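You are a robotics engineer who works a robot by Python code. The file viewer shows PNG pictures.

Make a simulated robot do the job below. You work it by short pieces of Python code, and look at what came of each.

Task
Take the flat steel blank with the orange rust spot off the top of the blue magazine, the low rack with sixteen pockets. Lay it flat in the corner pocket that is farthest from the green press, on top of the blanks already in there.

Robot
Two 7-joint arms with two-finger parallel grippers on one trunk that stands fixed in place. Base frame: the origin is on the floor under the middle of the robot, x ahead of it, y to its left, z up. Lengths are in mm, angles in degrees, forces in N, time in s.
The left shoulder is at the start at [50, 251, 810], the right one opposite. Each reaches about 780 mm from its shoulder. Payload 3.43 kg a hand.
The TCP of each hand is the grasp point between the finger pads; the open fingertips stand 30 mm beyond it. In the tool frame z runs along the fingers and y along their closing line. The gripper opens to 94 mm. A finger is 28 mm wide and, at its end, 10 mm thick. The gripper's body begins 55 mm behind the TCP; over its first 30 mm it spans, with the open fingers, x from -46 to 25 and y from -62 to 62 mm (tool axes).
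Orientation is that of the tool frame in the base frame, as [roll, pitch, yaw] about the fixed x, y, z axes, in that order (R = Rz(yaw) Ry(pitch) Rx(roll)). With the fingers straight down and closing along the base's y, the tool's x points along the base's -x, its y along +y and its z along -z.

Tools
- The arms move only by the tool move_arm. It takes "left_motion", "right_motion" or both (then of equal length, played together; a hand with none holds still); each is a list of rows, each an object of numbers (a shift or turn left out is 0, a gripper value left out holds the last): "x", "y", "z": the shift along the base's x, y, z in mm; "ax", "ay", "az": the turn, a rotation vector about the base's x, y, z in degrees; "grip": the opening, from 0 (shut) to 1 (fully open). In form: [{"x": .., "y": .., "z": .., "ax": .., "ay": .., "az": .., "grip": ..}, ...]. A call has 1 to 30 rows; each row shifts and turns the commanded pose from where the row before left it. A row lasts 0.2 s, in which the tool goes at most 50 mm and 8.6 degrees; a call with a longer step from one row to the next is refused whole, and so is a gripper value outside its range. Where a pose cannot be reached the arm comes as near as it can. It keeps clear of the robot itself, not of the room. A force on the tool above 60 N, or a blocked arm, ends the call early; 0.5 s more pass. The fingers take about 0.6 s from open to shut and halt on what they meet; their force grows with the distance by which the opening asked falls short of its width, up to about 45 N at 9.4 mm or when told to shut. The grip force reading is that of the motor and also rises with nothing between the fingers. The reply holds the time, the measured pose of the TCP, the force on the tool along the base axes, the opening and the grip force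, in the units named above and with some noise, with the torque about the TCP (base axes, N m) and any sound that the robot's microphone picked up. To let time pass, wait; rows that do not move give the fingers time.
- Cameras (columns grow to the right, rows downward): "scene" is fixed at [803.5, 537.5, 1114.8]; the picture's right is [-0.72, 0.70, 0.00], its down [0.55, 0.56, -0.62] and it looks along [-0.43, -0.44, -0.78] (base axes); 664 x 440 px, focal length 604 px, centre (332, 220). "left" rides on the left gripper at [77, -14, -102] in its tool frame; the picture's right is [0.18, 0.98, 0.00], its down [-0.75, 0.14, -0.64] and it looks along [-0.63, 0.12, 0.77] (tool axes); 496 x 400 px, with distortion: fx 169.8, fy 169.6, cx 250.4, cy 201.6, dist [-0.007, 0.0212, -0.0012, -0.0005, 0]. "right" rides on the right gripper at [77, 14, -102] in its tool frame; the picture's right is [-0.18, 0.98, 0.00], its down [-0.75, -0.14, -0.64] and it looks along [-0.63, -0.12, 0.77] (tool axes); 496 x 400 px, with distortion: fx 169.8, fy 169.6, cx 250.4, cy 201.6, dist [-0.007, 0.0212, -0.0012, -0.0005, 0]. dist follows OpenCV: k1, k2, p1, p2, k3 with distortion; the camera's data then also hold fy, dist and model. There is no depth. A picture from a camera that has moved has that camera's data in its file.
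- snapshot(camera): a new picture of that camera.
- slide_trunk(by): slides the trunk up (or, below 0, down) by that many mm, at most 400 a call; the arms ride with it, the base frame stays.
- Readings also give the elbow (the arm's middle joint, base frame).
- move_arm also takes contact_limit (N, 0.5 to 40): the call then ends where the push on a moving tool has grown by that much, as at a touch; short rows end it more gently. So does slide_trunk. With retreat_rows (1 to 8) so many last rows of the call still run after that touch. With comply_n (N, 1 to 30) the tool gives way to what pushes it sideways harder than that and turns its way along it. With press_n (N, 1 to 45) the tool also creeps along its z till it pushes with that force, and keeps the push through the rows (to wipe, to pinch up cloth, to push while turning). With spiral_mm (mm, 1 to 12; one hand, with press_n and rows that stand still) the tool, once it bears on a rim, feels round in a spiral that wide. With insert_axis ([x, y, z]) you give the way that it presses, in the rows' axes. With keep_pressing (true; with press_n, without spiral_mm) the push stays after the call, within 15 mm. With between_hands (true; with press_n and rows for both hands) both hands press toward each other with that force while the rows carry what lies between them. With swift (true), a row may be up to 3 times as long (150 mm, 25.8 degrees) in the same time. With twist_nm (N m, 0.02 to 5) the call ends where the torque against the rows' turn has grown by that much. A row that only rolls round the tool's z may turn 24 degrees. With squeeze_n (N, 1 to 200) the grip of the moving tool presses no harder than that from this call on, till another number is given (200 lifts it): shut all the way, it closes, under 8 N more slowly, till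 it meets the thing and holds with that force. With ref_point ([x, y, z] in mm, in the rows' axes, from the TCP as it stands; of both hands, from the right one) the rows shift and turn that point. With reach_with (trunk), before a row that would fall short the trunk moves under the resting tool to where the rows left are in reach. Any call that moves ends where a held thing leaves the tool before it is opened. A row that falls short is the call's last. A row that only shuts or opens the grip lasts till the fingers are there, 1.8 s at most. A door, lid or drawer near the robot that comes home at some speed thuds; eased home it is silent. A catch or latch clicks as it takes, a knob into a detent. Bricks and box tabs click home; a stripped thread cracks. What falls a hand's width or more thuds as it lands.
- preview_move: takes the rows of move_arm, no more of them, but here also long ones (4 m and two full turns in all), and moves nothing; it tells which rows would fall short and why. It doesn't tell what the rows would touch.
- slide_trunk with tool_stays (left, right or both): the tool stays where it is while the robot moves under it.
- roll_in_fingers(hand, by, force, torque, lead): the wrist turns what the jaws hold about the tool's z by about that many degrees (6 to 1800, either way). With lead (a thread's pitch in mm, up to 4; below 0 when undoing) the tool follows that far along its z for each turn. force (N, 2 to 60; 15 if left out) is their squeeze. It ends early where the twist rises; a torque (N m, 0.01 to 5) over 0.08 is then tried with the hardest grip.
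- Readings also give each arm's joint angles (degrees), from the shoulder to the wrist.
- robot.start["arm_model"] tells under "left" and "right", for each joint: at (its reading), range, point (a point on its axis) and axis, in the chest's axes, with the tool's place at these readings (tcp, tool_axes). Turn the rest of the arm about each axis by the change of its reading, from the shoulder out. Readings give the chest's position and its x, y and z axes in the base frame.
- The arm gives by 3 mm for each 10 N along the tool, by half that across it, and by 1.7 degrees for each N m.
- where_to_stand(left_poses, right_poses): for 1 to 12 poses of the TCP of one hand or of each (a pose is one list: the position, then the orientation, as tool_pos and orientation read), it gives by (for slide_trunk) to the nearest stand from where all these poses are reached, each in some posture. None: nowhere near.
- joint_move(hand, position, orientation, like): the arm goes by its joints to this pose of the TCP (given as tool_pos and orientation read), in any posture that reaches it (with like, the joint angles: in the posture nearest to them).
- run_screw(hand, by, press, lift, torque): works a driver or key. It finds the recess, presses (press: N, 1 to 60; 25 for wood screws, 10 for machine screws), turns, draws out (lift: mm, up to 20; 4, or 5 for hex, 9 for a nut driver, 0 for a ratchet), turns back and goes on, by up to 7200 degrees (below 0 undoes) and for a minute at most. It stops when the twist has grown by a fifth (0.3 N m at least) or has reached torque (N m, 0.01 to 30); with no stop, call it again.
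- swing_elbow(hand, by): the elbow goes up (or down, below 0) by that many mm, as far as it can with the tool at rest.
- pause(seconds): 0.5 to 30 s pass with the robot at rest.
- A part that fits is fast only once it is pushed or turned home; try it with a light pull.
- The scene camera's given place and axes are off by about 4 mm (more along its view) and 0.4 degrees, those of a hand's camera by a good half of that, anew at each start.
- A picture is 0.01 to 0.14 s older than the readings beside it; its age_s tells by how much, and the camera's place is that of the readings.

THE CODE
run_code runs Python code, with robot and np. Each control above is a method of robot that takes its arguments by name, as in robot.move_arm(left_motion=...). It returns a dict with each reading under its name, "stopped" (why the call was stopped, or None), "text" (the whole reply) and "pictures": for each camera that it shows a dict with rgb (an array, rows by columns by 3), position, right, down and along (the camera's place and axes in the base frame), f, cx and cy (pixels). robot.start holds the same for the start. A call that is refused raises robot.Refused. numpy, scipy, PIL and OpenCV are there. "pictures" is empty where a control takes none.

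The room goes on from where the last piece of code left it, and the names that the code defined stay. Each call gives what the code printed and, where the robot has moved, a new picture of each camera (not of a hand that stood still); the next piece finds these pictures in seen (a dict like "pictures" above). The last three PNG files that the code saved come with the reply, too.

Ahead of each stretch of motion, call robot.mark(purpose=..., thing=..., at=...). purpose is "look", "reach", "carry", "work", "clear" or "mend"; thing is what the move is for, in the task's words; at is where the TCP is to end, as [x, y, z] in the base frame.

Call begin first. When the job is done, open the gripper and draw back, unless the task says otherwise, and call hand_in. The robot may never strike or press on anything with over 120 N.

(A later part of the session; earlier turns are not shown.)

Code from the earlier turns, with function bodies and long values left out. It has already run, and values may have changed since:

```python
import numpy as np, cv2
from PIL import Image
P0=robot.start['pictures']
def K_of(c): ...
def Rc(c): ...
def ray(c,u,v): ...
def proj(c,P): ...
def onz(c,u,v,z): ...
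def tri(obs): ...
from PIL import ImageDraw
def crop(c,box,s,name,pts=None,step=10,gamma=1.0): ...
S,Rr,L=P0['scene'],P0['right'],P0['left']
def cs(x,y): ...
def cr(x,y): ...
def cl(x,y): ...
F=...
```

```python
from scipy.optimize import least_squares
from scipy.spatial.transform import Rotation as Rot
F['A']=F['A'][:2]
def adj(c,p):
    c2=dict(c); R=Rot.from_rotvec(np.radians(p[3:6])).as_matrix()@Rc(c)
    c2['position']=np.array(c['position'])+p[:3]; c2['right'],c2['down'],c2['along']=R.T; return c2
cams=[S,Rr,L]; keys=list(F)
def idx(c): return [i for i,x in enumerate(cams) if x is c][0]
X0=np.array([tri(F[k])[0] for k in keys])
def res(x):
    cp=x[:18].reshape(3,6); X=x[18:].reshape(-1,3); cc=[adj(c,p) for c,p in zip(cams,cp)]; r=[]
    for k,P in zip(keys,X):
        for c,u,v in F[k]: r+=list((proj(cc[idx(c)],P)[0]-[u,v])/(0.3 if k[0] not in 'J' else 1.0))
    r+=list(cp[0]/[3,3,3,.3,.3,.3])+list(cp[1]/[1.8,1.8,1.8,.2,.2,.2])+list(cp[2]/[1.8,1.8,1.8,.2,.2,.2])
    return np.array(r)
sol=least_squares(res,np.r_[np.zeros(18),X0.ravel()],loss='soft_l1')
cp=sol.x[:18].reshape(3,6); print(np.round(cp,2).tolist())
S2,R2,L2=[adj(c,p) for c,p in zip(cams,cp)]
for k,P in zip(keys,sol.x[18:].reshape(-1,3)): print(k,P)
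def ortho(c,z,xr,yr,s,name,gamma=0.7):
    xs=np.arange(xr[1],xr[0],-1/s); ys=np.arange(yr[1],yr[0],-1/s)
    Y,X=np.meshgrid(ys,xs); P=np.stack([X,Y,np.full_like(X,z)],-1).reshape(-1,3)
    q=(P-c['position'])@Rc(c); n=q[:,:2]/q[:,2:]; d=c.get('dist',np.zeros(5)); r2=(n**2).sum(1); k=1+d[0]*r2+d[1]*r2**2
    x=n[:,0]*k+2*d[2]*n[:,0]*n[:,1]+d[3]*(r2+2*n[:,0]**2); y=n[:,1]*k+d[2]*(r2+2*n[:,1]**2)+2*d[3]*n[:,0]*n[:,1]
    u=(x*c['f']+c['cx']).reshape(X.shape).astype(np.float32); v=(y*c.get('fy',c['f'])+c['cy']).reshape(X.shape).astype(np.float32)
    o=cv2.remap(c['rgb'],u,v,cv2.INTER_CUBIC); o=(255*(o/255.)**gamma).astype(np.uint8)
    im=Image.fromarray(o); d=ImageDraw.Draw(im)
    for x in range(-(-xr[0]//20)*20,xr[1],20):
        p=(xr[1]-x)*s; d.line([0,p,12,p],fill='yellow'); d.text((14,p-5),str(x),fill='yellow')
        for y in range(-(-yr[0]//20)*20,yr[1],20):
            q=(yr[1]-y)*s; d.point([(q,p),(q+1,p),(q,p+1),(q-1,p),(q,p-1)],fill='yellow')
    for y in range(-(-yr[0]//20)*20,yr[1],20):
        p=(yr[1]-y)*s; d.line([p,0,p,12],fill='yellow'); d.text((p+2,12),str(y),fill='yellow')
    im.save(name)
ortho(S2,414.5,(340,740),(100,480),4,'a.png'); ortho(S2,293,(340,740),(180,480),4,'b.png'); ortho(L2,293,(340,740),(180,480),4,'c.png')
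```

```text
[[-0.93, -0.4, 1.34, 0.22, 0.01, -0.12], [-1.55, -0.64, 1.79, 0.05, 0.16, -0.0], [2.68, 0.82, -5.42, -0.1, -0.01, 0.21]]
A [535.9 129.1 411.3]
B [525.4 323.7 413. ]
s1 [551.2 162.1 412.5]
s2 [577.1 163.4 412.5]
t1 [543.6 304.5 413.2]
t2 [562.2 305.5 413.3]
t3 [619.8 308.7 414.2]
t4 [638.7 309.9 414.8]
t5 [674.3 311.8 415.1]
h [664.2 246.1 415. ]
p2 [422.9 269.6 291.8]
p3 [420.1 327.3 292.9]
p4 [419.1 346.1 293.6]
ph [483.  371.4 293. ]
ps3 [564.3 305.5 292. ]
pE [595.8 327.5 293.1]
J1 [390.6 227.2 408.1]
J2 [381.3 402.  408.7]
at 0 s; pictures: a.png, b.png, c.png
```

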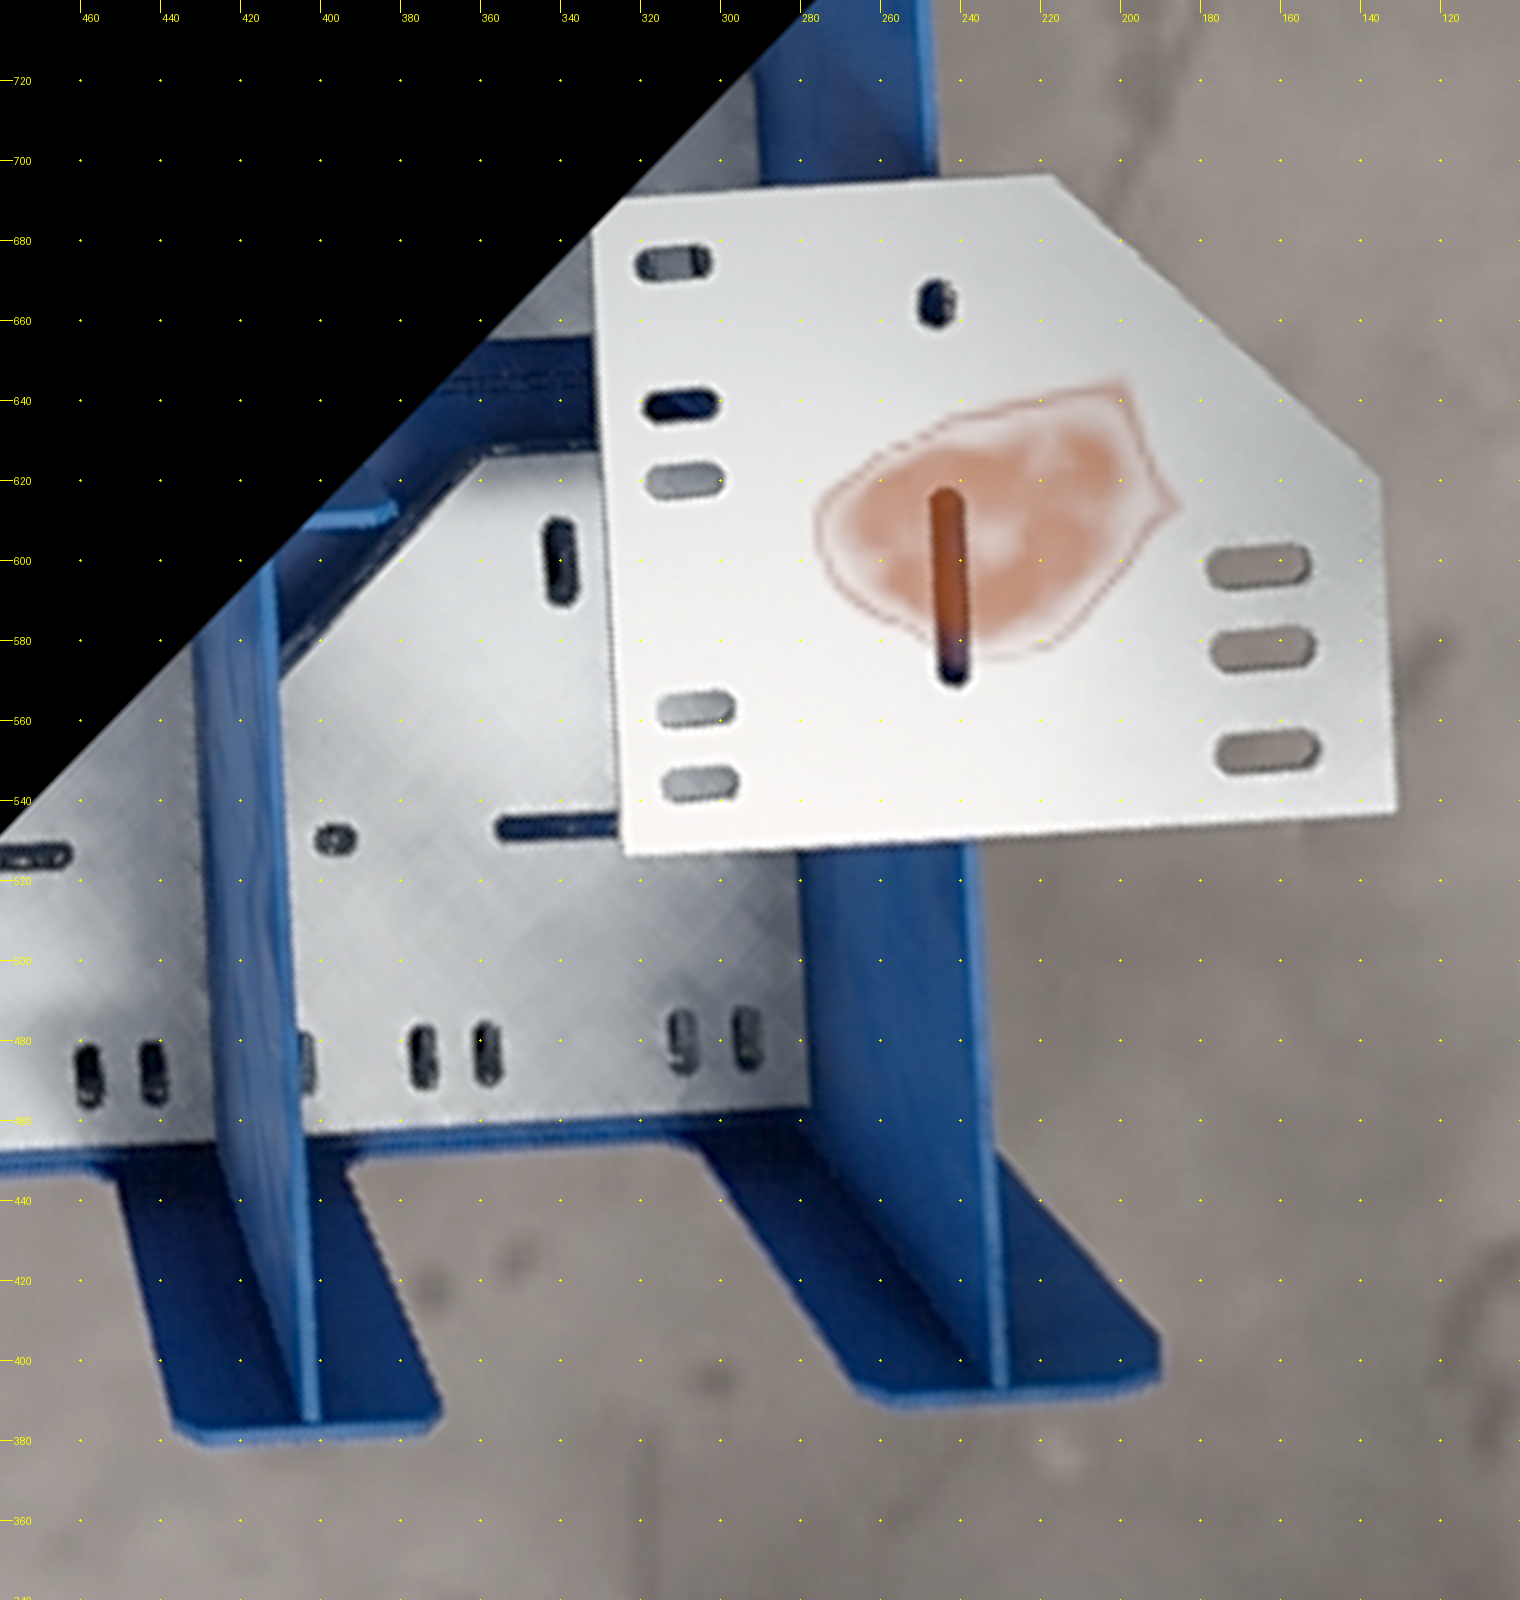

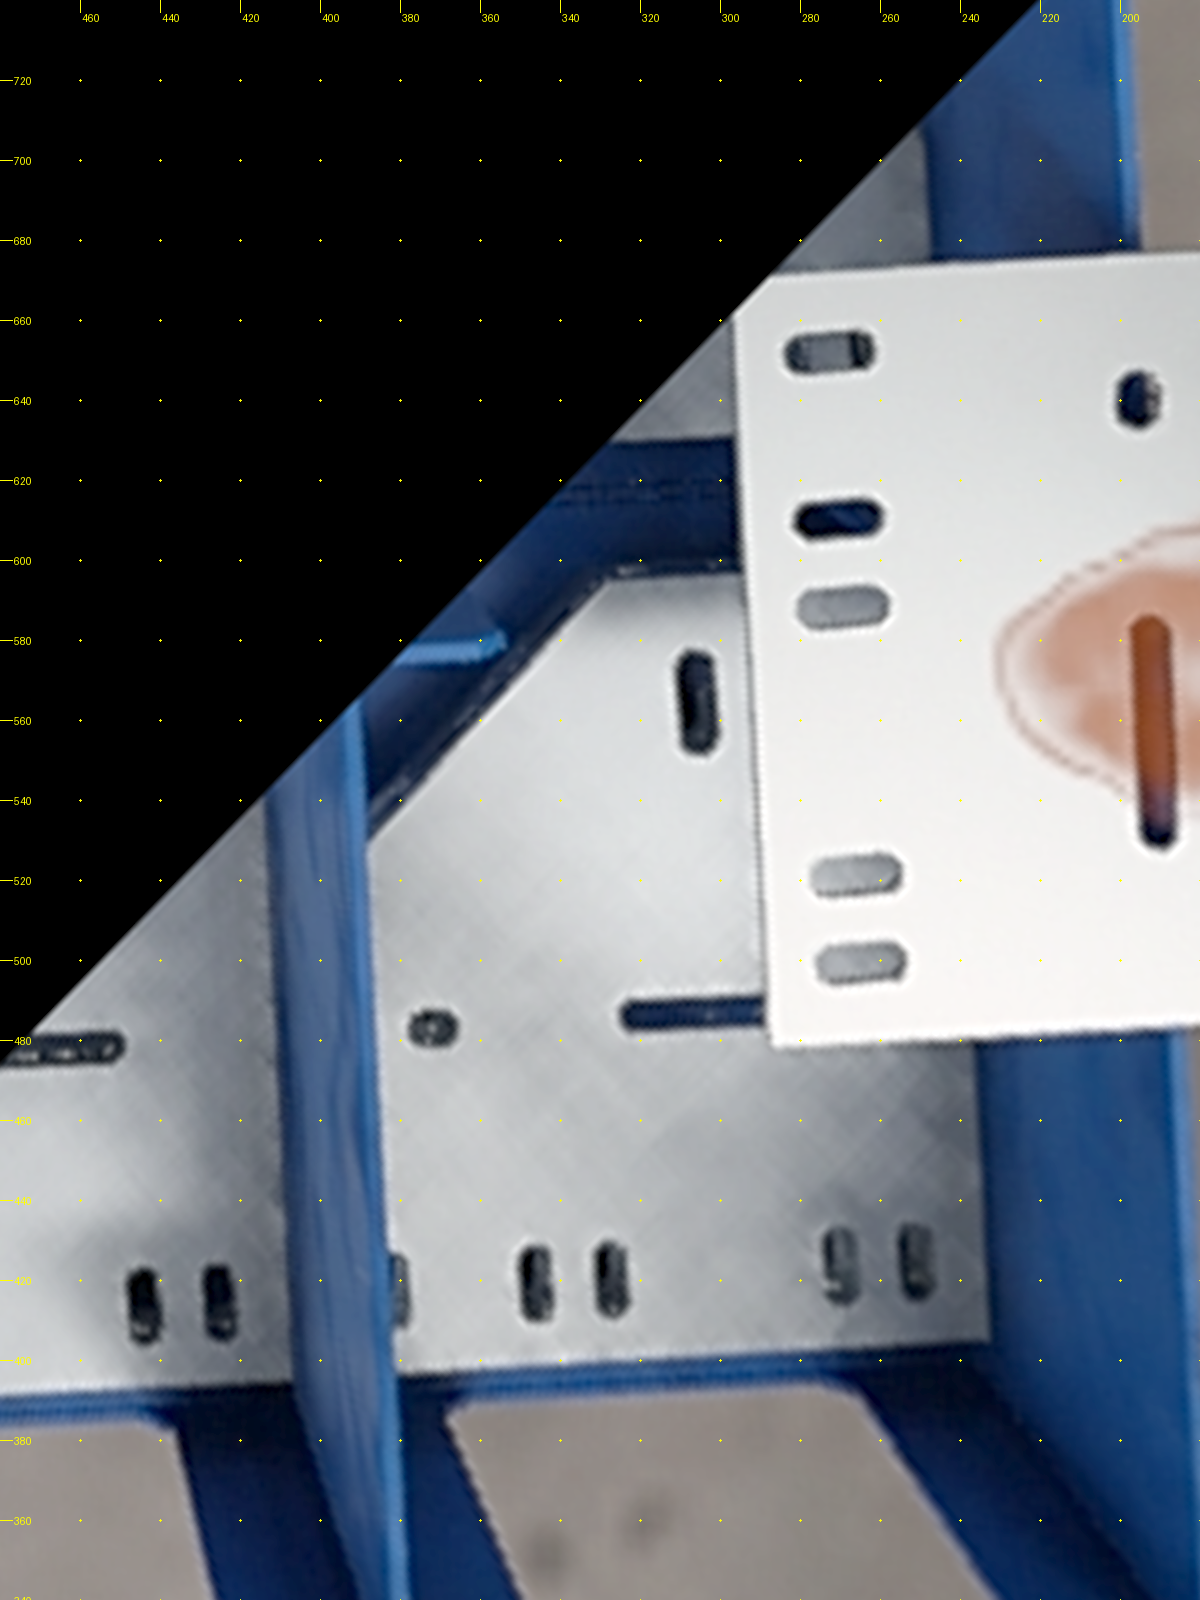

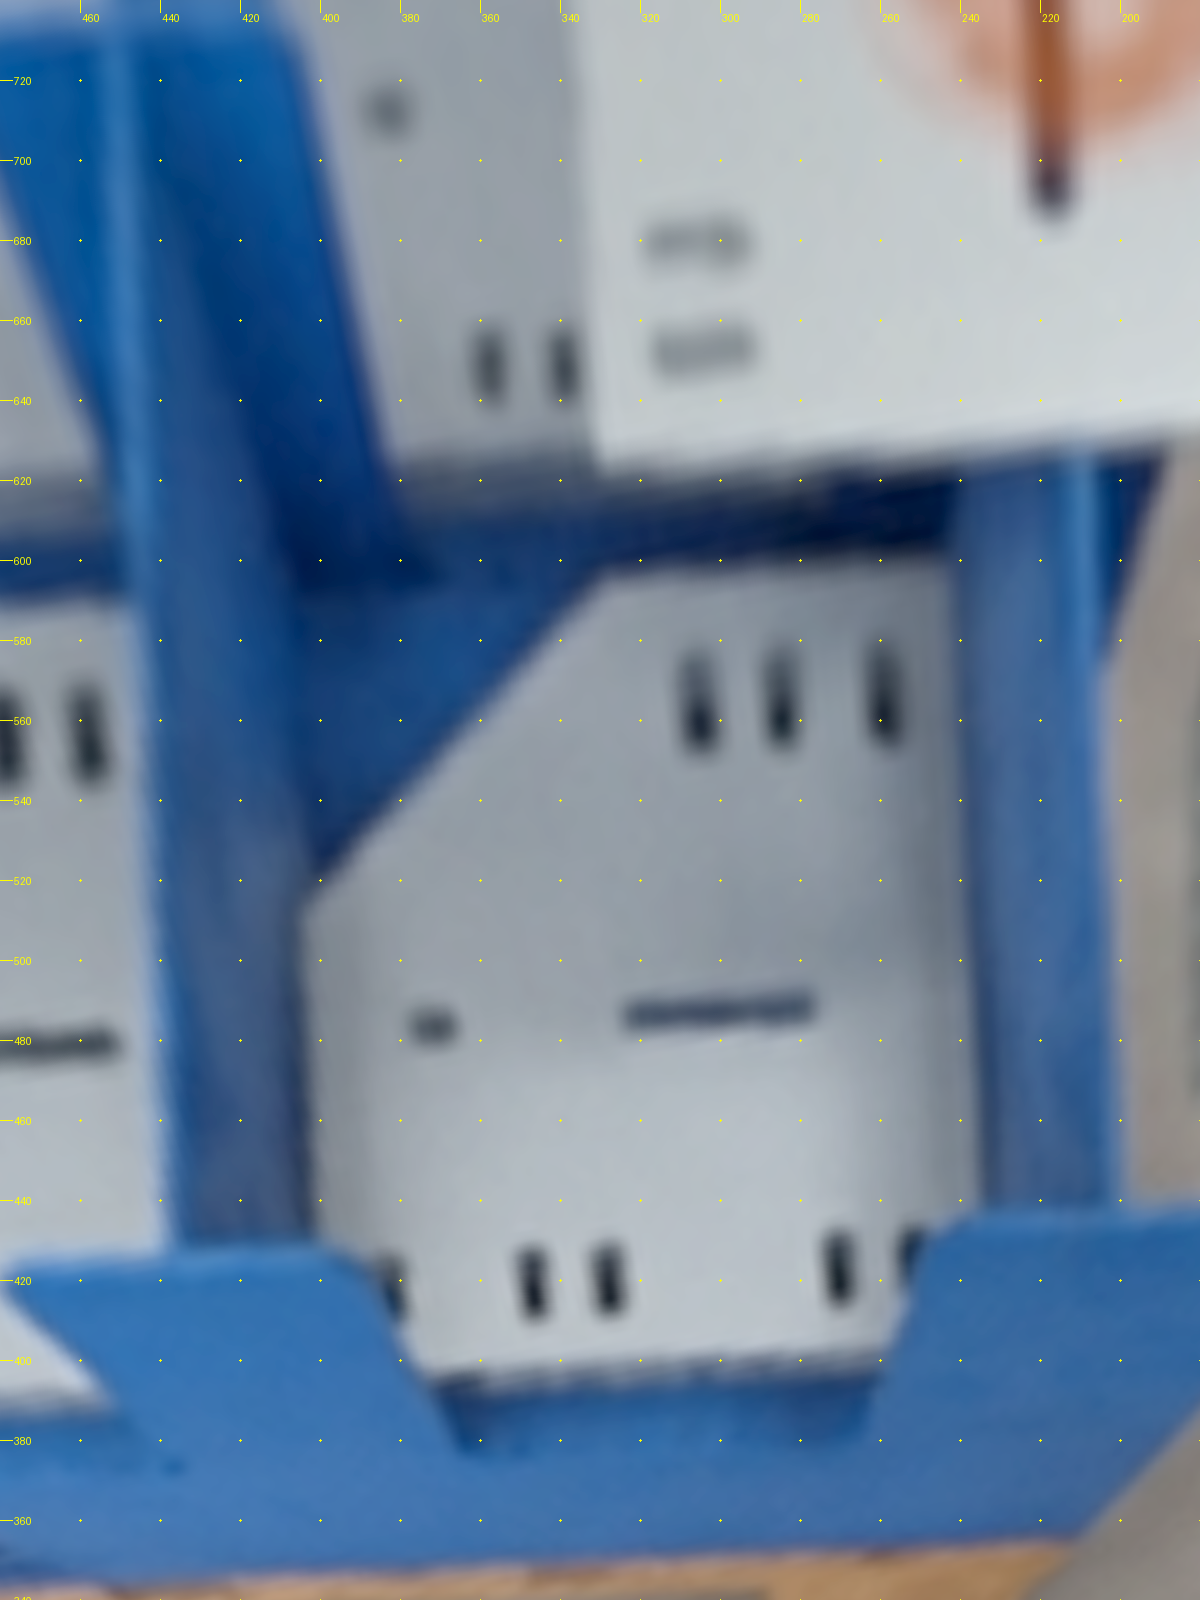

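```python
def Rh(phi,ysign,pitch=0,roll=0):
    # tool z level at heading phi, y up (ysign=1) or down; pitch>0 tips the fingers down
    z=np.array([1,0,0.]);y=np.array([0,0,1.*ysign]);x=np.cross(y,z)
    return Rot.from_euler('xyz',[roll,pitch,phi],degrees=True).as_matrix()@np.array([x,y,z]).T
def rpy(R): return Rot.from_matrix(R).as_euler('xyz',degrees=True)
def Rof(e): return Rot.from_euler('xyz',e,degrees=True).as_matrix()
def pose(p,R): return [float(a) for a in list(p)+list(rpy(R))]
def wts(**k):
    try:
        r=robot.where_to_stand(**k); return r['text'] if isinstance(r,dict) else r
    except Exception as e: return 'ERR '+str(e)
print('L short edge',wts(left_poses=[pose([600,135,413],Rh(87,1))]))
print('R short edge',wts(right_poses=[pose([600,135,413],Rh(87,1))]))
print('R short edge 55',wts(right_poses=[pose([590,135,413],Rh(55,1))]))
print('L short edge 55',wts(left_poses=[pose([590,135,413],Rh(55,1))]))
for phi in (35,40,45,50):
    for d in (5,15,25):
        p=np.array([536,130,413])+d*Rh(phi,1)[:,2]
        print('R corner',phi,d,wts(right_poses=[pose(p,Rh(phi,1))]))
print('L place',wts(left_poses=[pose([405,315,310],Rh(-3,-1,5))]))
print('R place',wts(right_poses=[pose([405,315,310],Rh(-3,1,5))]))
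```

```text
L short edge by: None
R short edge by: None
R short edge 55 by: None
L short edge 55 by: None
R corner 35 5 by: None
R corner 35 15 by: None
R corner 35 25 by: None
R corner 40 5 by: None
R corner 40 15 by: None
R corner 40 25 by: None
R corner 45 5 by: None
R corner 45 15 by: None
R corner 45 25 by: None
R corner 50 5 by: None
R corner 50 15 by: None
R corner 50 25 by: None
L place by: 0.0
R place by: None
at 0 s; pictures: scene
```

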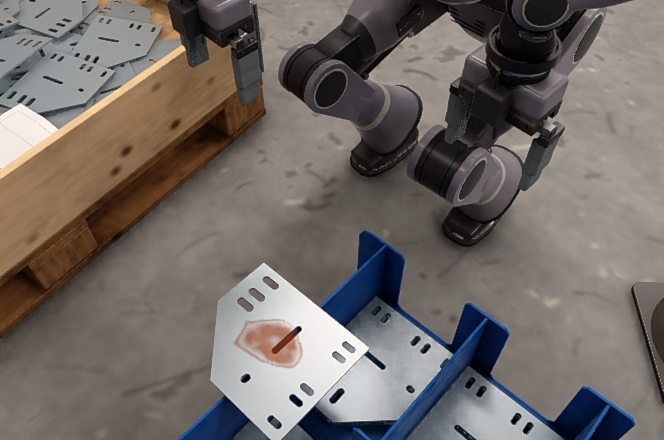

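```python
AM=robot.start['arm_model']
def fk(h,q,chest=(0.7,-0.3,809.5),all=False):
    m=AM[h]; R=np.eye(3); t=np.zeros(3); pts=[]
    for i in range(7):
        p=np.array(m['point'][i]); a=np.array(m['axis'][i]); a=a/np.linalg.norm(a)
        pts.append(R@p+t+chest)
        Ri=Rot.from_rotvec(a*np.radians(q[i]-m['at'][i])).as_matrix()
        t=R@(p-Ri@p)+t; R=R@Ri
    P=R@np.array(m['tcp'])+t+chest; Rt=R@np.array(m['tool_axes']).T
    return (P,Rt,pts) if all else (P,Rt)
def ik(h,P,R,q0,chest=(0.7,-0.3,809.5),w=0.01,mar=1):
    rg=np.array(AM[h]['range'])
    def f(q):
        p,r=fk(h,q,chest); return np.r_[p-P,np.degrees(Rot.from_matrix(r@R.T).as_rotvec())*3,w*(q-q0)]
    s=least_squares(f,np.clip(q0,rg[:,0]+mar+.1,rg[:,1]-mar-.1),bounds=(rg[:,0]+mar,rg[:,1]-mar)); return s.x,np.linalg.norm(s.fun[:6])
qR=np.array(robot.start['right_joint angles']);qL=np.array(robot.start['left_joint angles'])
print(fk('right',qR)[0],fk('left',qL)[0])
for ch in (809.5,784.5):
  for phi in (30,39,48):
    p=np.array([536,130,413])+10*Rh(phi,1)[:,2]
    print(ch,phi,ik('right',p,Rh(phi,1),qR,(0.7,-0.3,ch)))
for d in (0,-10,-20,-30,-40,-60):
    p=np.array([536,130,413])+d*Rh(39,1)[:,2]
    print('R corner',d,wts(right_poses=[pose(p,Rh(39,1))]),wts(right_poses=[pose(p,Rh(39,-1))]))
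for phi in (-3,10,20,30,40,45,50):
    p=np.array([536,130,413])+15*Rh(45,1)[:,2]
    print('L corner',phi,wts(left_poses=[pose(p,Rh(phi,1))]),wts(left_poses=[pose(p,Rh(phi,-1))]))
def rowsto(P0_,R0_,P1,R1):
    rv=np.degrees(Rot.from_matrix(R1@R0_.T).as_rotvec()); d=np.array(P1)-P0_
    return dict(x=d[0],y=d[1],z=d[2],ax=rv[0],ay=rv[1],az=rv[2])
st=robot.start
r=robot.preview_move(right_motion=[rowsto(np.array(st['right_tool_pos']),Rof(st['right_orientation']),[546,138,413],Rh(39,1))]);print(r['text'])
```

```text
[470.4  -1.5 649.3] [330.5 318.7 638. ]
809.5 30 (array([  39.9,  -22. ,  -89.3,   15.2,  -95.9,  -40.7, -113.8]), np.float64(5.062482074983208))
809.5 39 (array([  41. ,  -22. ,  -88.1,   10.3, -115.8,  -39. ,  -95.8]), np.float64(2.6761144377456993))
809.5 48 (array([  42.9,  -21. ,  -91.5,    7.9, -129.6,  -40. ,  -79.7]), np.float64(4.716439104910224))
784.5 30 (array([  33.3,  -17.5,  -61.3,   30.4, -117.5,  -32.3, -124.2]), np.float64(0.013658534349897108))
784.5 39 (array([  37.1,  -13. ,  -70.9,   32.3, -121.7,  -29.5, -110.4]), np.float64(0.015116594857371596))
784.5 48 (array([  42.8,  -11. ,  -83.9,   29.5, -126.5,  -31.5,  -92.3]), np.float64(0.02037642674844336))
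R corner 0 by: None by: None
R corner -10 by: None by: None
R corner -20 by: None by: None
R corner -30 by: None by: None
R corner -40 by: None by: None
R corner -60 by: None by: None
L corner -3 by: 0.0 by: 0.0
L corner 10 by: 0.0 by: None
L corner 20 by: 0.0 by: None
L corner 30 by: 0.0 by: None
L corner 40 by: None by: None
L corner 45 by: None by: None
L corner 50 by: None by: None
right hand would fall short: row 1 (row 1: the arm would meet the robot's body; short by 68.0 mm and 24.0 degrees; no clear posture reaches the last pose from here; with reach_with the robot looks for a place from which the rows are in reach)
at 0 s; pictures: scene
```

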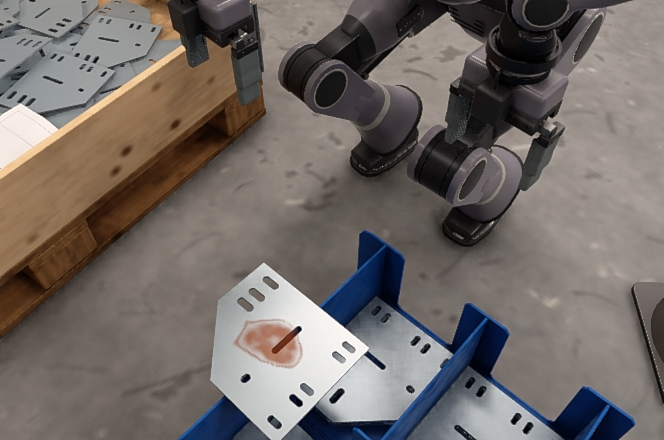

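```python
def sym(uR,uL):
    f=lambda p: np.r_[proj(S2,[p[0],-p[1],p[2]])[0]-uR,proj(S2,p)[0]-uL]
    s=least_squares(f,[300,100,300]); return s.x,s.fun
print('knee',sym([312,76],[447,166]))
print('toe',sym([365,168],[462,236]))
import time
t0=time.time()
for phi in (50,60,70,80):
    p=np.array([536,130,413])+10*Rh(45,1)[:,2]
    print('R corner',phi,wts(right_poses=[pose(p,Rh(phi,1))]))
for y in (150,180,210,270,300):
    print(y,[(phi,wts(left_poses=[pose([535,y,413],Rh(phi,1))])[4:],wts(left_poses=[pose([535,y,413],Rh(phi,-1))])[4:]) for phi in (-45,-25,-3,20,35)])
print(time.time()-t0)
```

```text
knee (array([164.4, 168.2, 361.6]), array([ 0.1, -0.2, -0.1,  0.1]))
toe (array([  4.2, 153.2,  -6. ]), array([ 0.6, -0.8, -0.5,  0.7]))
R corner 50 by: None
R corner 60 by: None
R corner 70 by: None
R corner 80 by: None
150 [(-45, '0.0', '0.0'), (-25, '0.0', '0.0'), (-3, '0.0', '0.0'), (20, '0.0', 'None'), (35, '0.0', '0.0')]
180 [(-45, '0.0', '0.0'), (-25, '0.0', '0.0'), (-3, '0.0', '0.0'), (20, '0.0', 'None'), (35, '0.0', '0.0')]
210 [(-45, '0.0', '0.0'), (-25, '0.0', '0.0'), (-3, '0.0', '0.0'), (20, '0.0', 'None'), (35, '0.0', 'None')]
270 [(-45, '0.0', '0.0'), (-25, '0.0', '0.0'), (-3, '0.0', '0.0'), (20, '0.0', '0.0'), (35, '0.0', 'None')]
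300 [(-45, 'None', 'None'), (-25, '0.0', '0.0'), (-3, '0.0', '0.0'), (20, '0.0', 'None'), (35, '0.0', '0.0')]
8.531155347824097
at 0 s; pictures: scene
```

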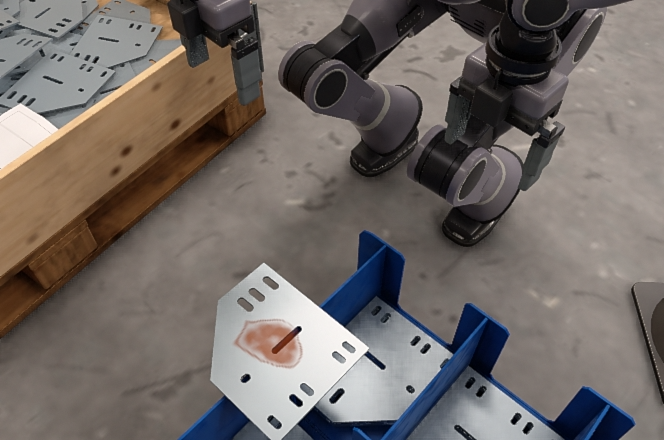

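```python
def Rz(a): return Rot.from_euler('z',a,degrees=True).as_matrix()
A0=np.array([536.5,130.5,413.]); yaw0=-3.1
COMp=np.array([76,105,0.])
def plate_pt(A,yaw,w,l): return A+Rz(yaw)@np.array([w,l,0.])
q=qL.copy()
for ys in (-1,1):
  for th in (40,50,60):
    A1=np.array([417,229,413.])-Rz(yaw0+th)@COMp
    seq=[(plate_pt(A0,yaw0,8,28),Rh(12,ys)),(plate_pt(A1,yaw0+th,8,28),Rh(12+th,ys)),(plate_pt(A1,yaw0+th,80,194),Rh(yaw0+th-90,ys)),(np.array([400,315,310.]),Rh(-3,ys,5))]
    print('ys',ys,'th',th)
    q=np.array([0,40,0,70,0,0,0.]) 
    for p,R in seq:
        print('  ',p,wts(left_poses=[pose(p,R)]))
```

```text
ys -1 th 40
   [546. 158. 413.] by: None
   [408.9 126.6 413. ] by: None
   [366.8 302.6 413. ] by: 0.0
   [400. 315. 310.] by: 0.0
ys -1 th 50
   [546. 158. 413.] by: None
   [426.8 126.7 413. ] by: None
   [354.7 292.7 413. ] by: 0.0
   [400. 315. 310.] by: 0.0
ys -1 th 60
   [546. 158. 413.] by: None
   [444.4 130.  413. ] by: None
   [344.6 281.  413. ] by: 0.0
   [400. 315. 310.] by: 0.0
ys 1 th 40
   [546. 158. 413.] by: 0.0
   [408.9 126.6 413. ] by: None
   [366.8 302.6 413. ] by: 0.0
   [400. 315. 310.] by: 0.0
ys 1 th 50
   [546. 158. 413.] by: 0.0
   [426.8 126.7 413. ] by: None
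   [354.7 292.7 413. ] by: 0.0
   [400. 315. 310.] by: 0.0
ys 1 th 60
   [546. 158. 413.] by: 0.0
   [444.4 130.  413. ] by: None
   [344.6 281.  413. ] by: 0.0
   [400. 315. 310.] by: 0.0
at 0 s; pictures: scene
```

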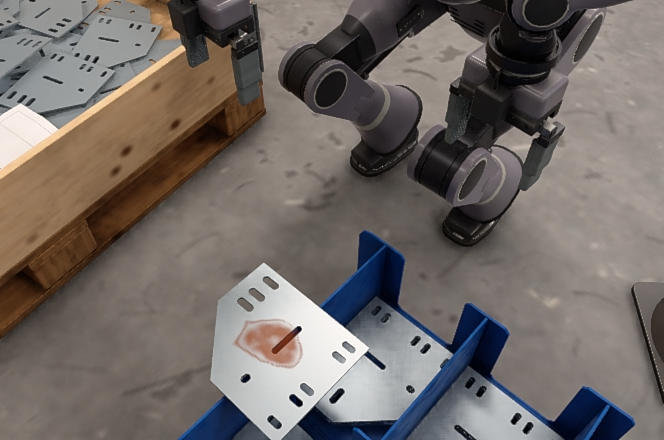

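```python
from scipy.spatial.transform import Slerp
def track(h,q,poses,n=10,chest=(0.7,-0.3,809.5)):
    p0,R0=fk(h,q,chest)
    for p1,R1 in poses:
        sl=Slerp([0,1],Rot.from_matrix([R0,R1]))
        for t in np.linspace(0,1,n+1)[1:]:
            q,e=ik(h,p0+(p1-p0)*t,sl(t).as_matrix(),q,chest,w=0.02)
        pts=fk(h,q,chest,True)[2]
        print(p1,'q',q,'err',round(e,1),'elbow',pts[3],'wrist',pts[5]); p0,R0=p1,R1
    return q
for ys in (-1,1):
    th=50
    A1=np.array([417,229,413.])-Rz(yaw0+th)@COMp
    seq=[(plate_pt(A0,yaw0,8,28),Rh(12,ys)),(plate_pt(A1,yaw0+th,8,28),Rh(12+th,ys)),(plate_pt(A1,yaw0+th,80,194),Rh(yaw0+th-90,ys)),(np.array([400,315,310.]),Rh(-3,ys,5))]
    print(ys);track('left',qL,seq)
def prev(h,start,poses):
    rows=[];p0,R0=start
    for p,R in poses: rows.append(rowsto(p0,R0,p,R));p0,R0=np.array(p,float),R
    return robot.preview_move(**{h+'_motion':rows})
stL=(np.array(st['left_tool_pos']),Rof(st['left_orientation']))
for ys in (-1,1):
    r=prev('left',stL,[(np.array([470,140,520.]),Rh(12,ys,20)),(plate_pt(A0,yaw0,-40,15),Rh(12,ys)),(plate_pt(A0,yaw0,8,28),Rh(12,ys)),(plate_pt(A1,yaw0+th,8,28),Rh(12+th,ys))]);print(r)
```

```text
-1
[546. 158. 413.] q [-65.  146.   31.7 103.8  49.8 -24.1 171. ] err 236.9 elbow [286.8 408.5 900.9] wrist [427.7 257.  699.6]
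[426.8 126.7 413. ] q [-65.  146.   37.6 110.5  75.2 -47.5 171. ] err 316.3 elbow [287.2 407.1 902.3] wrist [403.8 221.2 714.9]
[354.7 292.7 413. ] q [-21.   17.9  12.9  83.8 -54.   61.  154.3] err 0.0 elbow [-32.  346.5 539.4] wrist [216.1 422.6 413. ]
[400. 315. 310.] q [-10.2  -6.7  27.5  65.5 -50.1  42.  127.2] err 0.0 elbow [ 15.9 225.  514.4] wrist [211.  325.  326.5]
1
[546. 158. 413.] q [-65.  146.   20.5 117.1  -8.6 -46.2  57.3] err 203.6 elbow [285.8 411.4 898.5] wrist [353.  271.1 655.3]
[426.8 126.7 413. ] q [-65.  146.   32.5 130.4  38.9 -67.5  65.1] err 259.8 elbow [286.9 408.3 901.1] wrist [304.4 209.  693. ]
[354.7 292.7 413. ] q [ -65.    96.6   -0.   114.6 -117.4  -37.4   83.8] err 107.5 elbow [ 90.1 546.5 805.8] wrist [193.7 445.6 556. ]
[400. 315. 310.] q [-65.   98.    0.  117.4 -67.3 -33.   58.5] err 195.8 elbow [ 96.5 545.6 808.8] wrist [194.1 432.1 561.9]
{'stopped': None, 'text': 'left hand would fall short: row 1, 2, 3, 4 (row 1: joint 1, 7 at its end (1 is at the shoulder); short by 106.0 mm and 49.0 degrees; no clear posture reaches the last pose from here; it does with the tool turned by [-9.0, 5.0, -11.0] degrees about the base axes; with reach_with the robot looks for a place from which the rows are in reach)', 'left hand would fall short': 'row 1, 2, 3, 4 (row 1: joint 1, 7 at its end (1 is at the shoulder); short by 106.0 mm and 49.0 degrees; no clear posture reaches the last pose from here; it does with the tool turned by [-9.0, 5.0, -11.0] degrees about the base axes; with reach_with the robot looks for a place from which the rows are in reach)', 'pictures': {}}
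{'stopped': None, 'text': 'left hand would fall short: row 1, 2, 3, 4 (row 1: joint 1, 2 at its end (1 is at the shoulder); short by 128.0 mm and 50.0 degrees; no clear posture reaches the last pose from here; it does with the tool turned by [-13.0, 7.0, 0.0] degrees about the base axes; with reach_with the robot looks for a place from which the rows are in reach)', 'left hand would fall short': 'row 1, 2, 3, 4 (row 1: joint 1, 2 at its end (1 is at the shoulder); short by 128.0 mm and 50.0 degrees; no clear posture reaches the last pose from here; it does with the tool turned by [-13.0, 7.0, 0.0] degrees about the base axes; with reach_with the robot looks for a place from which the rows are in reach)', 'pictures': {}}
at 0 s; pictures: scene
```

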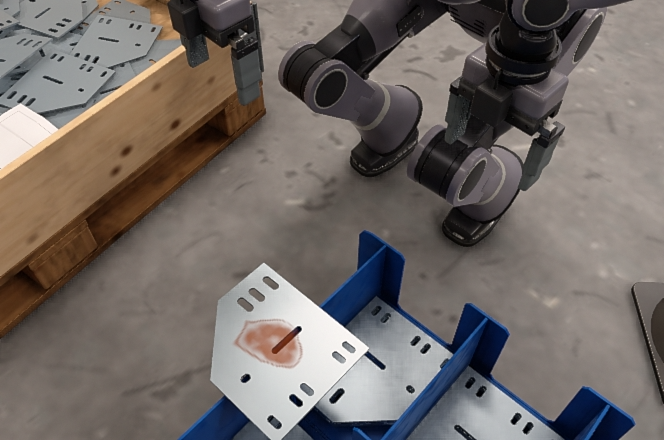

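```python
def family(h,P,R,chest=(0.7,-0.3,809.5),n=60,seed=0):
    rng=np.random.default_rng(seed); rg=np.array(AM[h]['range']); out=[]
    for i in range(n):
        q0=rg[:,0]+rng.random(7)*(rg[:,1]-rg[:,0])
        q,e=ik(h,P,R,q0,chest,w=0.002)
        if e<0.5: out.append((q,fk(h,q,chest,True)[2][3]))
    out.sort(key=lambda a:(np.sign(a[0][5]),a[1][1])); return out
for ys in (-1,):
    for q,e in family('left',np.array([546,150,413.]),Rh(15,ys),n=40): print(q,e)
for y in (145,160):
  for ys in (-1,1):
    print(y,ys,[(phi,wts(left_poses=[pose([546,y,413],Rh(phi,ys))])[4:]) for phi in range(-5,45,5)])
```

```text
[   7.2  -22.     5.1   60.5 -157.   -30.7 -133. ] [105.1 140.9 537.6]
[   7.2  -22.     5.1   60.5 -157.   -30.7 -133. ] [105.1 140.9 537.6]
[   7.2  -22.     5.1   60.5 -157.   -30.7 -133. ] [105.1 140.9 537.6]
[   7.2  -22.     5.1   60.5 -157.   -30.7 -133. ] [105.1 140.9 537.6]
[   7.1  -16.9   -3.9   60.5 -140.9  -33.4 -141.5] [105.8 163.  529.8]
[   7.8  -12.4  -11.7   60.5 -128.3  -36.7 -147.2] [109.3 182.9 525. ]
[   8.5   -9.5  -16.8   60.5 -121.   -39.3 -150. ] [112.9 195.8 523. ]
[  12.6   -0.7  -33.5   60.5 -100.4  -48.6 -155.1] [132.1 235.9 522.9]
[  26.9   11.   -67.9   60.5  -68.8  -67.6 -153. ] [191.4 289.4 549.3]
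[  28.7   11.7  -71.5   60.5  -65.8  -69.4 -152.2] [198.4 292.4 553.7]
[  36.9   13.1  -87.6   60.5  -53.   -76.6 -147.7] [228.2 299.  574.7]
[  39.    13.2  -91.6   60.5  -49.7  -78.3 -146.4] [235.6 299.  580.4]
[  7.2 -22.    5.1  60.4  23.   30.7  47. ] [105.2 140.9 537.6]
[  7.8 -12.2 -12.   60.4  52.1  36.9  32.6] [109.6 183.6 524.9]
[  8.1 -11.  -14.2  60.4  55.3  38.   31.3] [111.  189.2 523.9]
[ 15.3   2.7 -41.2  60.4  87.5  53.1  24.3] [143.7 251.5 526.1]
[ 16.6   4.1 -44.6  60.4  90.9  55.1  24.2] [149.5 258.1 528.1]
[ 18.    5.4 -48.1  60.4  94.2  57.1  24.3] [155.3 264.  530.5]
[  49.3   11.  -112.    60.4  147.2   85.3   41.7] [270.2 289.4 611.2]
[ 33.5  12.8 -81.   60.4 121.8  73.8  30.3] [216.1 297.3 565.6]
[ 35.7  13.  -85.2  60.4 125.1  75.6  31.5] [223.8 298.5 571.3]
145 -1 [(-5, '0.0'), (0, 'None'), (5, 'None'), (10, 'None'), (15, 'None'), (20, 'None'), (25, '0.0'), (30, 'None'), (35, 'None'), (40, 'None')]
145 1 [(-5, '0.0'), (0, '0.0'), (5, '0.0'), (10, '0.0'), (15, '0.0'), (20, '0.0'), (25, '0.0'), (30, '0.0'), (35, 'None'), (40, 'None')]
160 -1 [(-5, '0.0'), (0, 'None'), (5, 'None'), (10, 'None'), (15, 'None'), (20, 'None'), (25, 'None'), (30, 'None'), (35, 'None'), (40, 'None')]
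160 1 [(-5, '0.0'), (0, '0.0'), (5, '0.0'), (10, '0.0'), (15, '0.0'), (20, '0.0'), (25, '0.0'), (30, '0.0'), (35, 'None'), (40, 'None')]
at 0 s; pictures: scene
```

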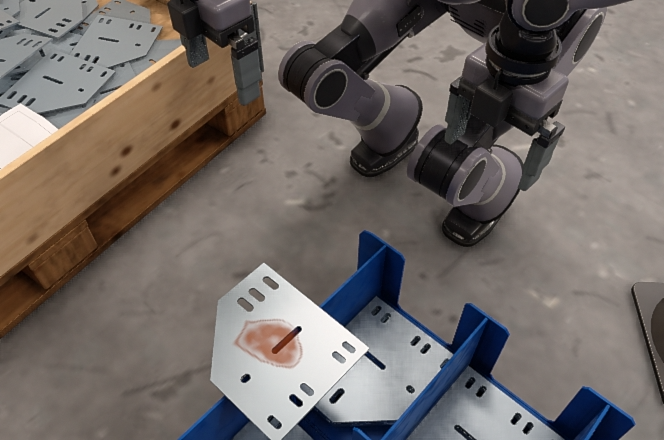

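```python
def ik2(h,P,R,q0,q2pref=18,chest=(0.7,-0.3,809.5)):
    rg=np.array(AM[h]['range'])
    def f(q):
        p,r=fk(h,q,chest); return np.r_[p-P,np.degrees(Rot.from_matrix(r@R.T).as_rotvec())*3,0.01*(q-q0),0.03*(q[1]-q2pref)]
    s=least_squares(f,np.clip(q0,rg[:,0]+1.1,rg[:,1]-1.1),bounds=(rg[:,0]+1,rg[:,1]-1)); return s.x,np.linalg.norm(s.fun[:6])
def track2(q,poses,n=6,pr=True):
    p0,R0=fk('left',q)
    for p1,R1,q2 in poses:
        sl=Slerp([0,1],Rot.from_matrix([R0,R1]))
        for t in np.linspace(0,1,n+1)[1:]:
            q,e=ik2('left',p0+(p1-p0)*t,sl(t).as_matrix(),q,q2)
        pts=fk('left',q,all=True)[2]
        if pr: print(p1,'q',q,'err',round(e,1),'el',pts[3],'wr',pts[5], wts(left_poses=[pose(p1,R1)]))
        p0,R0=p1,R1
    return q
psi=-80
A2=np.array([415,401,413.])-Rz(psi)@COMp
for ys,q0 in ((-1,[33,13,-81,60,122,74,30]),(-1,[33,13,-81,60,-58,-74,-150]),(1,[33,13,-81,60,-58,-74,30])):
    f1=25 if ys<0 else 33
    seq=[(plate_pt(A0,yaw0,12,14),Rh(yaw0+f1,ys),12),(np.array([500,220,500.]),Rh(5,ys),18),(np.array([400,370,500.]),Rh(-30,ys),25),(plate_pt(A2,psi,12,14),Rh(psi+f1,ys),30),(plate_pt(A2,psi,66,0),Rh(psi+90,ys),25),(np.array([400,331,440.]),Rh(-3,ys),20),(np.array([400,331,310.]),Rh(-3,ys,4),15),(np.array([340,334,310.]),Rh(-3,ys,4),15)]
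    print(ys);track2(np.array(q0,float),seq)
```

```text
-1
[549.2 143.8 413. ] q [ 35.7   6.9 -82.8  53.5 127.   79.7  30.4] err 0.0 el [226.6 266.8 569.1] wr [372.9  73.  413. ] by: None
[500. 220. 500.] q [  2.   25.5 -35.8 100.1 107.7  41.7   5.4] err 0.0 el [ 76.5 368.2 536.5] wr [310.7 203.5 500.1] by: None
[400. 370. 500.] q [-27.2  40.3   7.5  96.6 -22.8  35.4 149.2] err 0.0 el [-34.6 445.2 599.9] wr [235.5 465.1 500. ] by: 0.0
[314.3 448.2 413. ] q [ -6.3  33.1  24.4  47.  -57.1  99.2 151.1] err 0.0 el [ 41.8 420.3 564.2] wr [205.4 603.9 413. ] by: 0.0
[309.9 392.6 413. ] q [-38.6  11.8   9.8  97.2  19.1  29.2  88.7] err 0.0 el [-115.3  314.8  570. ] wr [122.7 359.7 413. ] by: 0.0
[400. 331. 440.] q [-26.5  21.4  -2.   98.5  26.1  19.3  83.5] err 0.0 el [-55.1 358.8 552.3] wr [210.3 341.  440. ] by: 0.0
[400. 331. 310.] q [-13.2  14.8  -5.2  63.2   7.6  36.7  97.4] err 0.0 el [  4.2 325.  524.3] wr [210.7 341.  323.2] by: 0.0
[340. 334. 310.] q [-22.9  15.1  -3.3  69.1   7.9  40.3  96.9] err 0.0 el [-42.9 327.  536.7] wr [150.7 344.  323.2] by: None
-1
[549.2 143.8 413. ] q [  35.7    6.9  -82.7   53.6  -53.   -79.7 -149.6] err 0.0 el [226.6 266.9 569.1] wr [372.9  73.1 413. ] by: None
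[500. 220. 500.] q [   7.5   31.2  -44.9  100.1  -68.6  -49.  -171. ] err 0.0 el [ 99.  392.9 551.7] wr [310.7 203.6 500. ] by: None
[400. 370. 500.] q [ -27.1   56.9   -8.1   96.7 -163.   -34.5  -61. ] err 0.0 el [ -6.6 498.6 653.7] wr [235.5 465.1 500.1] by: 0.0
[314.3 448.2 413. ] q [   7.7   61.2  -62.6   47.1 -163.   -88.4  -57.6] err 0.0 el [ 81.2 503.2 653.4] wr [205.4 603.9 413.1] by: 0.0
[309.9 392.6 413. ] q [ -39.4   18.2    4.1   97.2 -145.2  -32.2 -103. ] err 0.0 el [-113.2  345.   578.8] wr [122.7 359.8 413.1] by: 0.0
[400. 331. 440.] q [ -26.5   21.7   -2.2   98.6 -153.   -19.4  -97.2] err 0.0 el [-54.8 360.  552.8] wr [210.3 341.1 440.1] by: 0.0
[400. 331. 310.] q [ -12.8   17.9  -10.5   63.2 -163.   -37.4  -87.9] err 0.0 el [  7.  338.8 527.8] wr [210.7 341.  323.4] by: 0.0
[340. 334. 310.] q [ -22.6   18.5   -8.6   69.1 -163.   -41.   -88.4] err 0.0 el [-39.6 342.5 540.4] wr [150.7 344.  323.4] by: None
1
[549.2 143.8 413. ] q [ 37.6   0.8 -83.9  45.1 -47.5 -85.2  31.5] err 0.0 el [234.3 234.9 574.9] wr [384.5  49.1 413. ] by: 0.0
[500. 220. 500.] q [  60.6   38.4 -117.5  100.   -40.7  -86.5   36.7] err 0.0 el [258.9 421.8 681.5] wr [310.7 203.4 500. ] by: 0.0
[400. 370. 500.] q [  76.    71.4 -146.    96.7 -100.1  -67.5   83.1] err 0.0 el [149.2 529.3 767.9] wr [235.4 465.  500. ] by: 0.0
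[314.3 448.2 413. ] q [  47.8   58.7 -146.    55.5 -110.1  -98.3  101.9] err 0.0 el [161.3 499.3 687. ] wr [184.7 587.1 413. ] by: 0.0
[309.9 392.6 413. ] q [  49.6   50.7 -146.    97.2  -52.6 -109.8   65.2] err 0.0 el [190.2 474.1 669.3] wr [122.8 359.6 413. ] by: 0.0
[400. 331. 440.] q [  62.7   48.2 -146.    98.6  -56.7  -94.2   61. ] err 0.0 el [226.7 465.3 700. ] wr [210.3 340.9 440. ] by: 0.0
[400. 331. 310.] q [  43.9   29.7 -146.    63.2  -45.7  -90.6   77.6] err 0.0 el [222.1 388.3 607.8] wr [210.7 340.9 323.3] by: 0.0
[340. 334. 310.] q [  39.7   32.6 -146.    69.1  -49.1  -98.3   74.8] err 0.0 el [202.  401.7 601.4] wr [150.7 343.9 323.3] by: 0.0
at 0 s; pictures: scene
```

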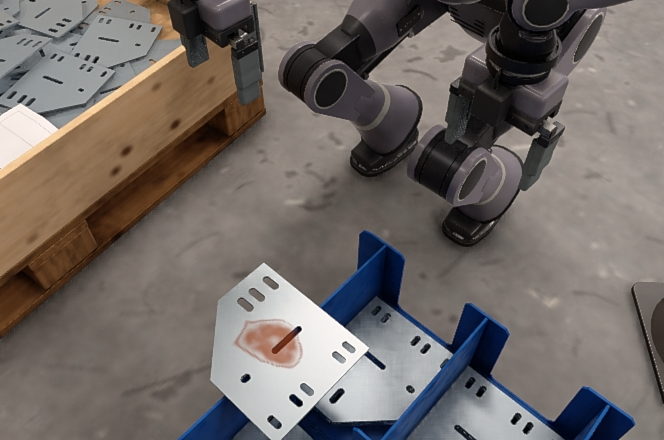

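```python
def swivel_family(P,R,q0,vals):
    out=[]
    rg=np.array(AM['left']['range'])
    for v in vals:
        def f(q):
            p,r=fk('left',q); return np.r_[p-P,np.degrees(Rot.from_matrix(r@R.T).as_rotvec())*3,(q[2]-v)*.5]
        s=least_squares(f,q0,bounds=(rg[:,0],rg[:,1])); q0=s.x
        out.append(s.x); print(s.x,round(np.linalg.norm(s.fun),1),fk('left',s.x,all=True)[2][3])
    return out
for P,R in ((np.array([490,130,440.]),Rh(18,-1,5)),(np.array([480,150,490.]),Rh(15,-1,15))):
    qs=swivel_family(P,R,np.array([33,13,-81,60,122,74,30.]),[-50,-65,-80])
    q1=qs[1]
    for t in np.linspace(0,1,11):
        q=qL+(q1-qL)*t; p,r,pts=fk('left',q,all=True)
        lin=stL[0]+(P-stL[0])*t
        print(round(t,1),'tcp',p,'z',np.round(r[:,2]*10),'wr',pts[5],'el',pts[3],'dev',round(np.linalg.norm(np.cross(p-stL[0],P-stL[0]))/np.linalg.norm(P-stL[0])))
```

```text
[ 10.1   7.7 -50.   80.4 104.3  64.8   7.3] 0.0 [115.5 275.5 519.4]
[ 19.4  13.5 -65.   80.4 115.9  75.4  11.3] 0.0 [156.4 302.9 535.5]
[ 29.4  16.6 -80.   80.4 127.   84.3  16.9] 0.0 [196.8 317.  558. ]
0.0 tcp [330.5 318.7 638. ] z [  0.   0. -10.] wr [330.4 318.4 828. ] el [138.8 511.2 925.3] dev 1
0.1 tcp [367.5 321.3 624.2] z [ 2. -3. -9.] wr [334.3 375.2 803.4] el [107.3 533.8 884.9] dev 31
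0.2 tcp [406.3 331.8 612.8] z [ 4. -5. -8.] wr [331.  420.  763.3] el [ 82.  546.2 837.1] dev 68
0.3 tcp [441.3 347.8 597.5] z [ 6. -5. -6.] wr [324.6 446.4 710.4] el [ 64.7 547.7 784.7] dev 104
0.4 tcp [469.1 362.1 573.5] z [ 8. -5. -4.] wr [318.9 450.2 649.6] el [ 56.4 538.5 730.8] dev 135
0.5 tcp [489.2 366.  540.4] z [ 9. -3. -2.] wr [316.4 429.4 587.7] el [ 57.4 518.7 678.5] dev 156
0.6 tcp [502.2 352.5 502.4] z [10. -2. -2.] wr [317.4 385.2 531.9] el [ 67.  489.3 631.1] dev 162
0.7 tcp [509.  318.6 466.6] z [10. -0. -1.] wr [320.2 321.4 488.2] el [ 84.  451.4 591.2] dev 150
0.8 tcp [509.7 266.  440.8] z [10.  1. -1.] wr [322.2 243.4 460.7] el [106.2 406.5 561.2] dev 117
0.9 tcp [503.8 200.6 431. ] z [10.  2. -1.] wr [319.7 157.9 450.6] el [131.3 356.4 542.4] dev 66
1.0 tcp [490. 130. 440.] z [ 9.  3. -1.] wr [310.   71.5 456.6] el [156.4 302.9 535.5] dev 0
[ 10.9  17.2 -50.  102.4 128.   69.1 -12.5] 0.0 [117.9 324.  528.2]
[ 22.5  24.1 -65.  102.4 135.8  79.1  -3.3] 0.0 [165.5 356.  555.1]
[ 34.7  27.6 -80.  102.4 143.9  86.7   5.9] 0.0 [209.  371.3 587.3]
0.0 tcp [330.5 318.7 638. ] z [  0.   0. -10.] wr [330.4 318.4 828. ] el [138.8 511.2 925.3] dev 1
0.1 tcp [355.8 306.4 626.4] z [ 1. -3. -9.] wr [328.4 364.5 805.3] el [109.1 532.  889.9] dev 13
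0.2 tcp [388.  299.3 623.5] z [ 3. -5. -8.] wr [322.5 398.6 771.7] el [ 85.4 544.6 847.7] dev 35
0.3 tcp [421.7 300.2 623.2] z [ 6. -6. -6.] wr [316.1 417.  729.5] el [ 69.2 548.4 800.9] dev 64
0.4 tcp [452.4 306.6 618.7] z [ 7. -6. -3.] wr [311.6 417.2 682.5] el [ 61.5 543.3 752.1] dev 90
0.5 tcp [477.1 312.2 605.2] z [ 9. -5. -2.] wr [310.5 398.3 635.7] el [ 62.6 529.6 704. ] dev 110
0.6 tcp [494.6 309.1 581.9] z [10. -3. -1.] wr [312.3 361.4 594.1] el [ 72.1 507.6 659.2] dev 118
0.7 tcp [504.4 291.1 552.5] z [10. -1. -0.] wr [315.5 309.  561.8] el [ 89.  478.1 620.2] dev 112
0.8 tcp [505.8 256.2 523.3] z [10.  1. -1.] wr [317.  245.1 541.7] el [111.6 442.3 589. ] dev 90
0.9 tcp [497.9 207.  500.8] z [10.  2. -2.] wr [313.8 174.5 534.6] el [137.9 401.1 567. ] dev 52
1.0 tcp [480. 150. 490.] z [ 9.  3. -3.] wr [302.7 102.5 539.3] el [165.5 356.  555.1] dev 0
at 0 s; pictures: none, as the robot has not moved
```

```python
P=np.array([475,135,525.]);R=Rh(18,-1,12)
q1=swivel_family(P,R,np.array([22,24,-65,102,135,79,-3.]),[-60])[0]
for t in np.linspace(0,1,11):
    p=fk('left',qL+(q1-qL)*t)[0]; print(p,end=' ')
robot.mark(purpose='reach',thing='flat steel blank with the orange rust spot',at=[549,145,413])
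r=robot.joint_move(hand='left',position=P.tolist(),orientation=rpy(R).tolist(),like=q1.tolist())
print(r['text'])
```

```text
[ 19.5  18.3 -60.  104.9 129.6  82.2 -10.2] 0.0 [156.1 327.8 541.3]
[330.5 318.7 638. ] [356.9 304.7 626.7] [389.6 295.9 625.1] [423.4 295.3 627.3] [453.6 300.6 626.2] [477.5 305.5 616.7] [494.1 302.  597.8] [503.1 283.5 573. ] [503.7 247.4 548.3] [494.8 195.9 530.7] [475. 135. 525.] Traceback (most recent call last):
  File "code13", line 7, in <module>
    r=robot.joint_move(hand='left',position=P.tolist(),orientation=rpy(R).tolist(),like=q1.tolist())
Refused: it found no way there; nothing moved
at 0 s; pictures: scene
```

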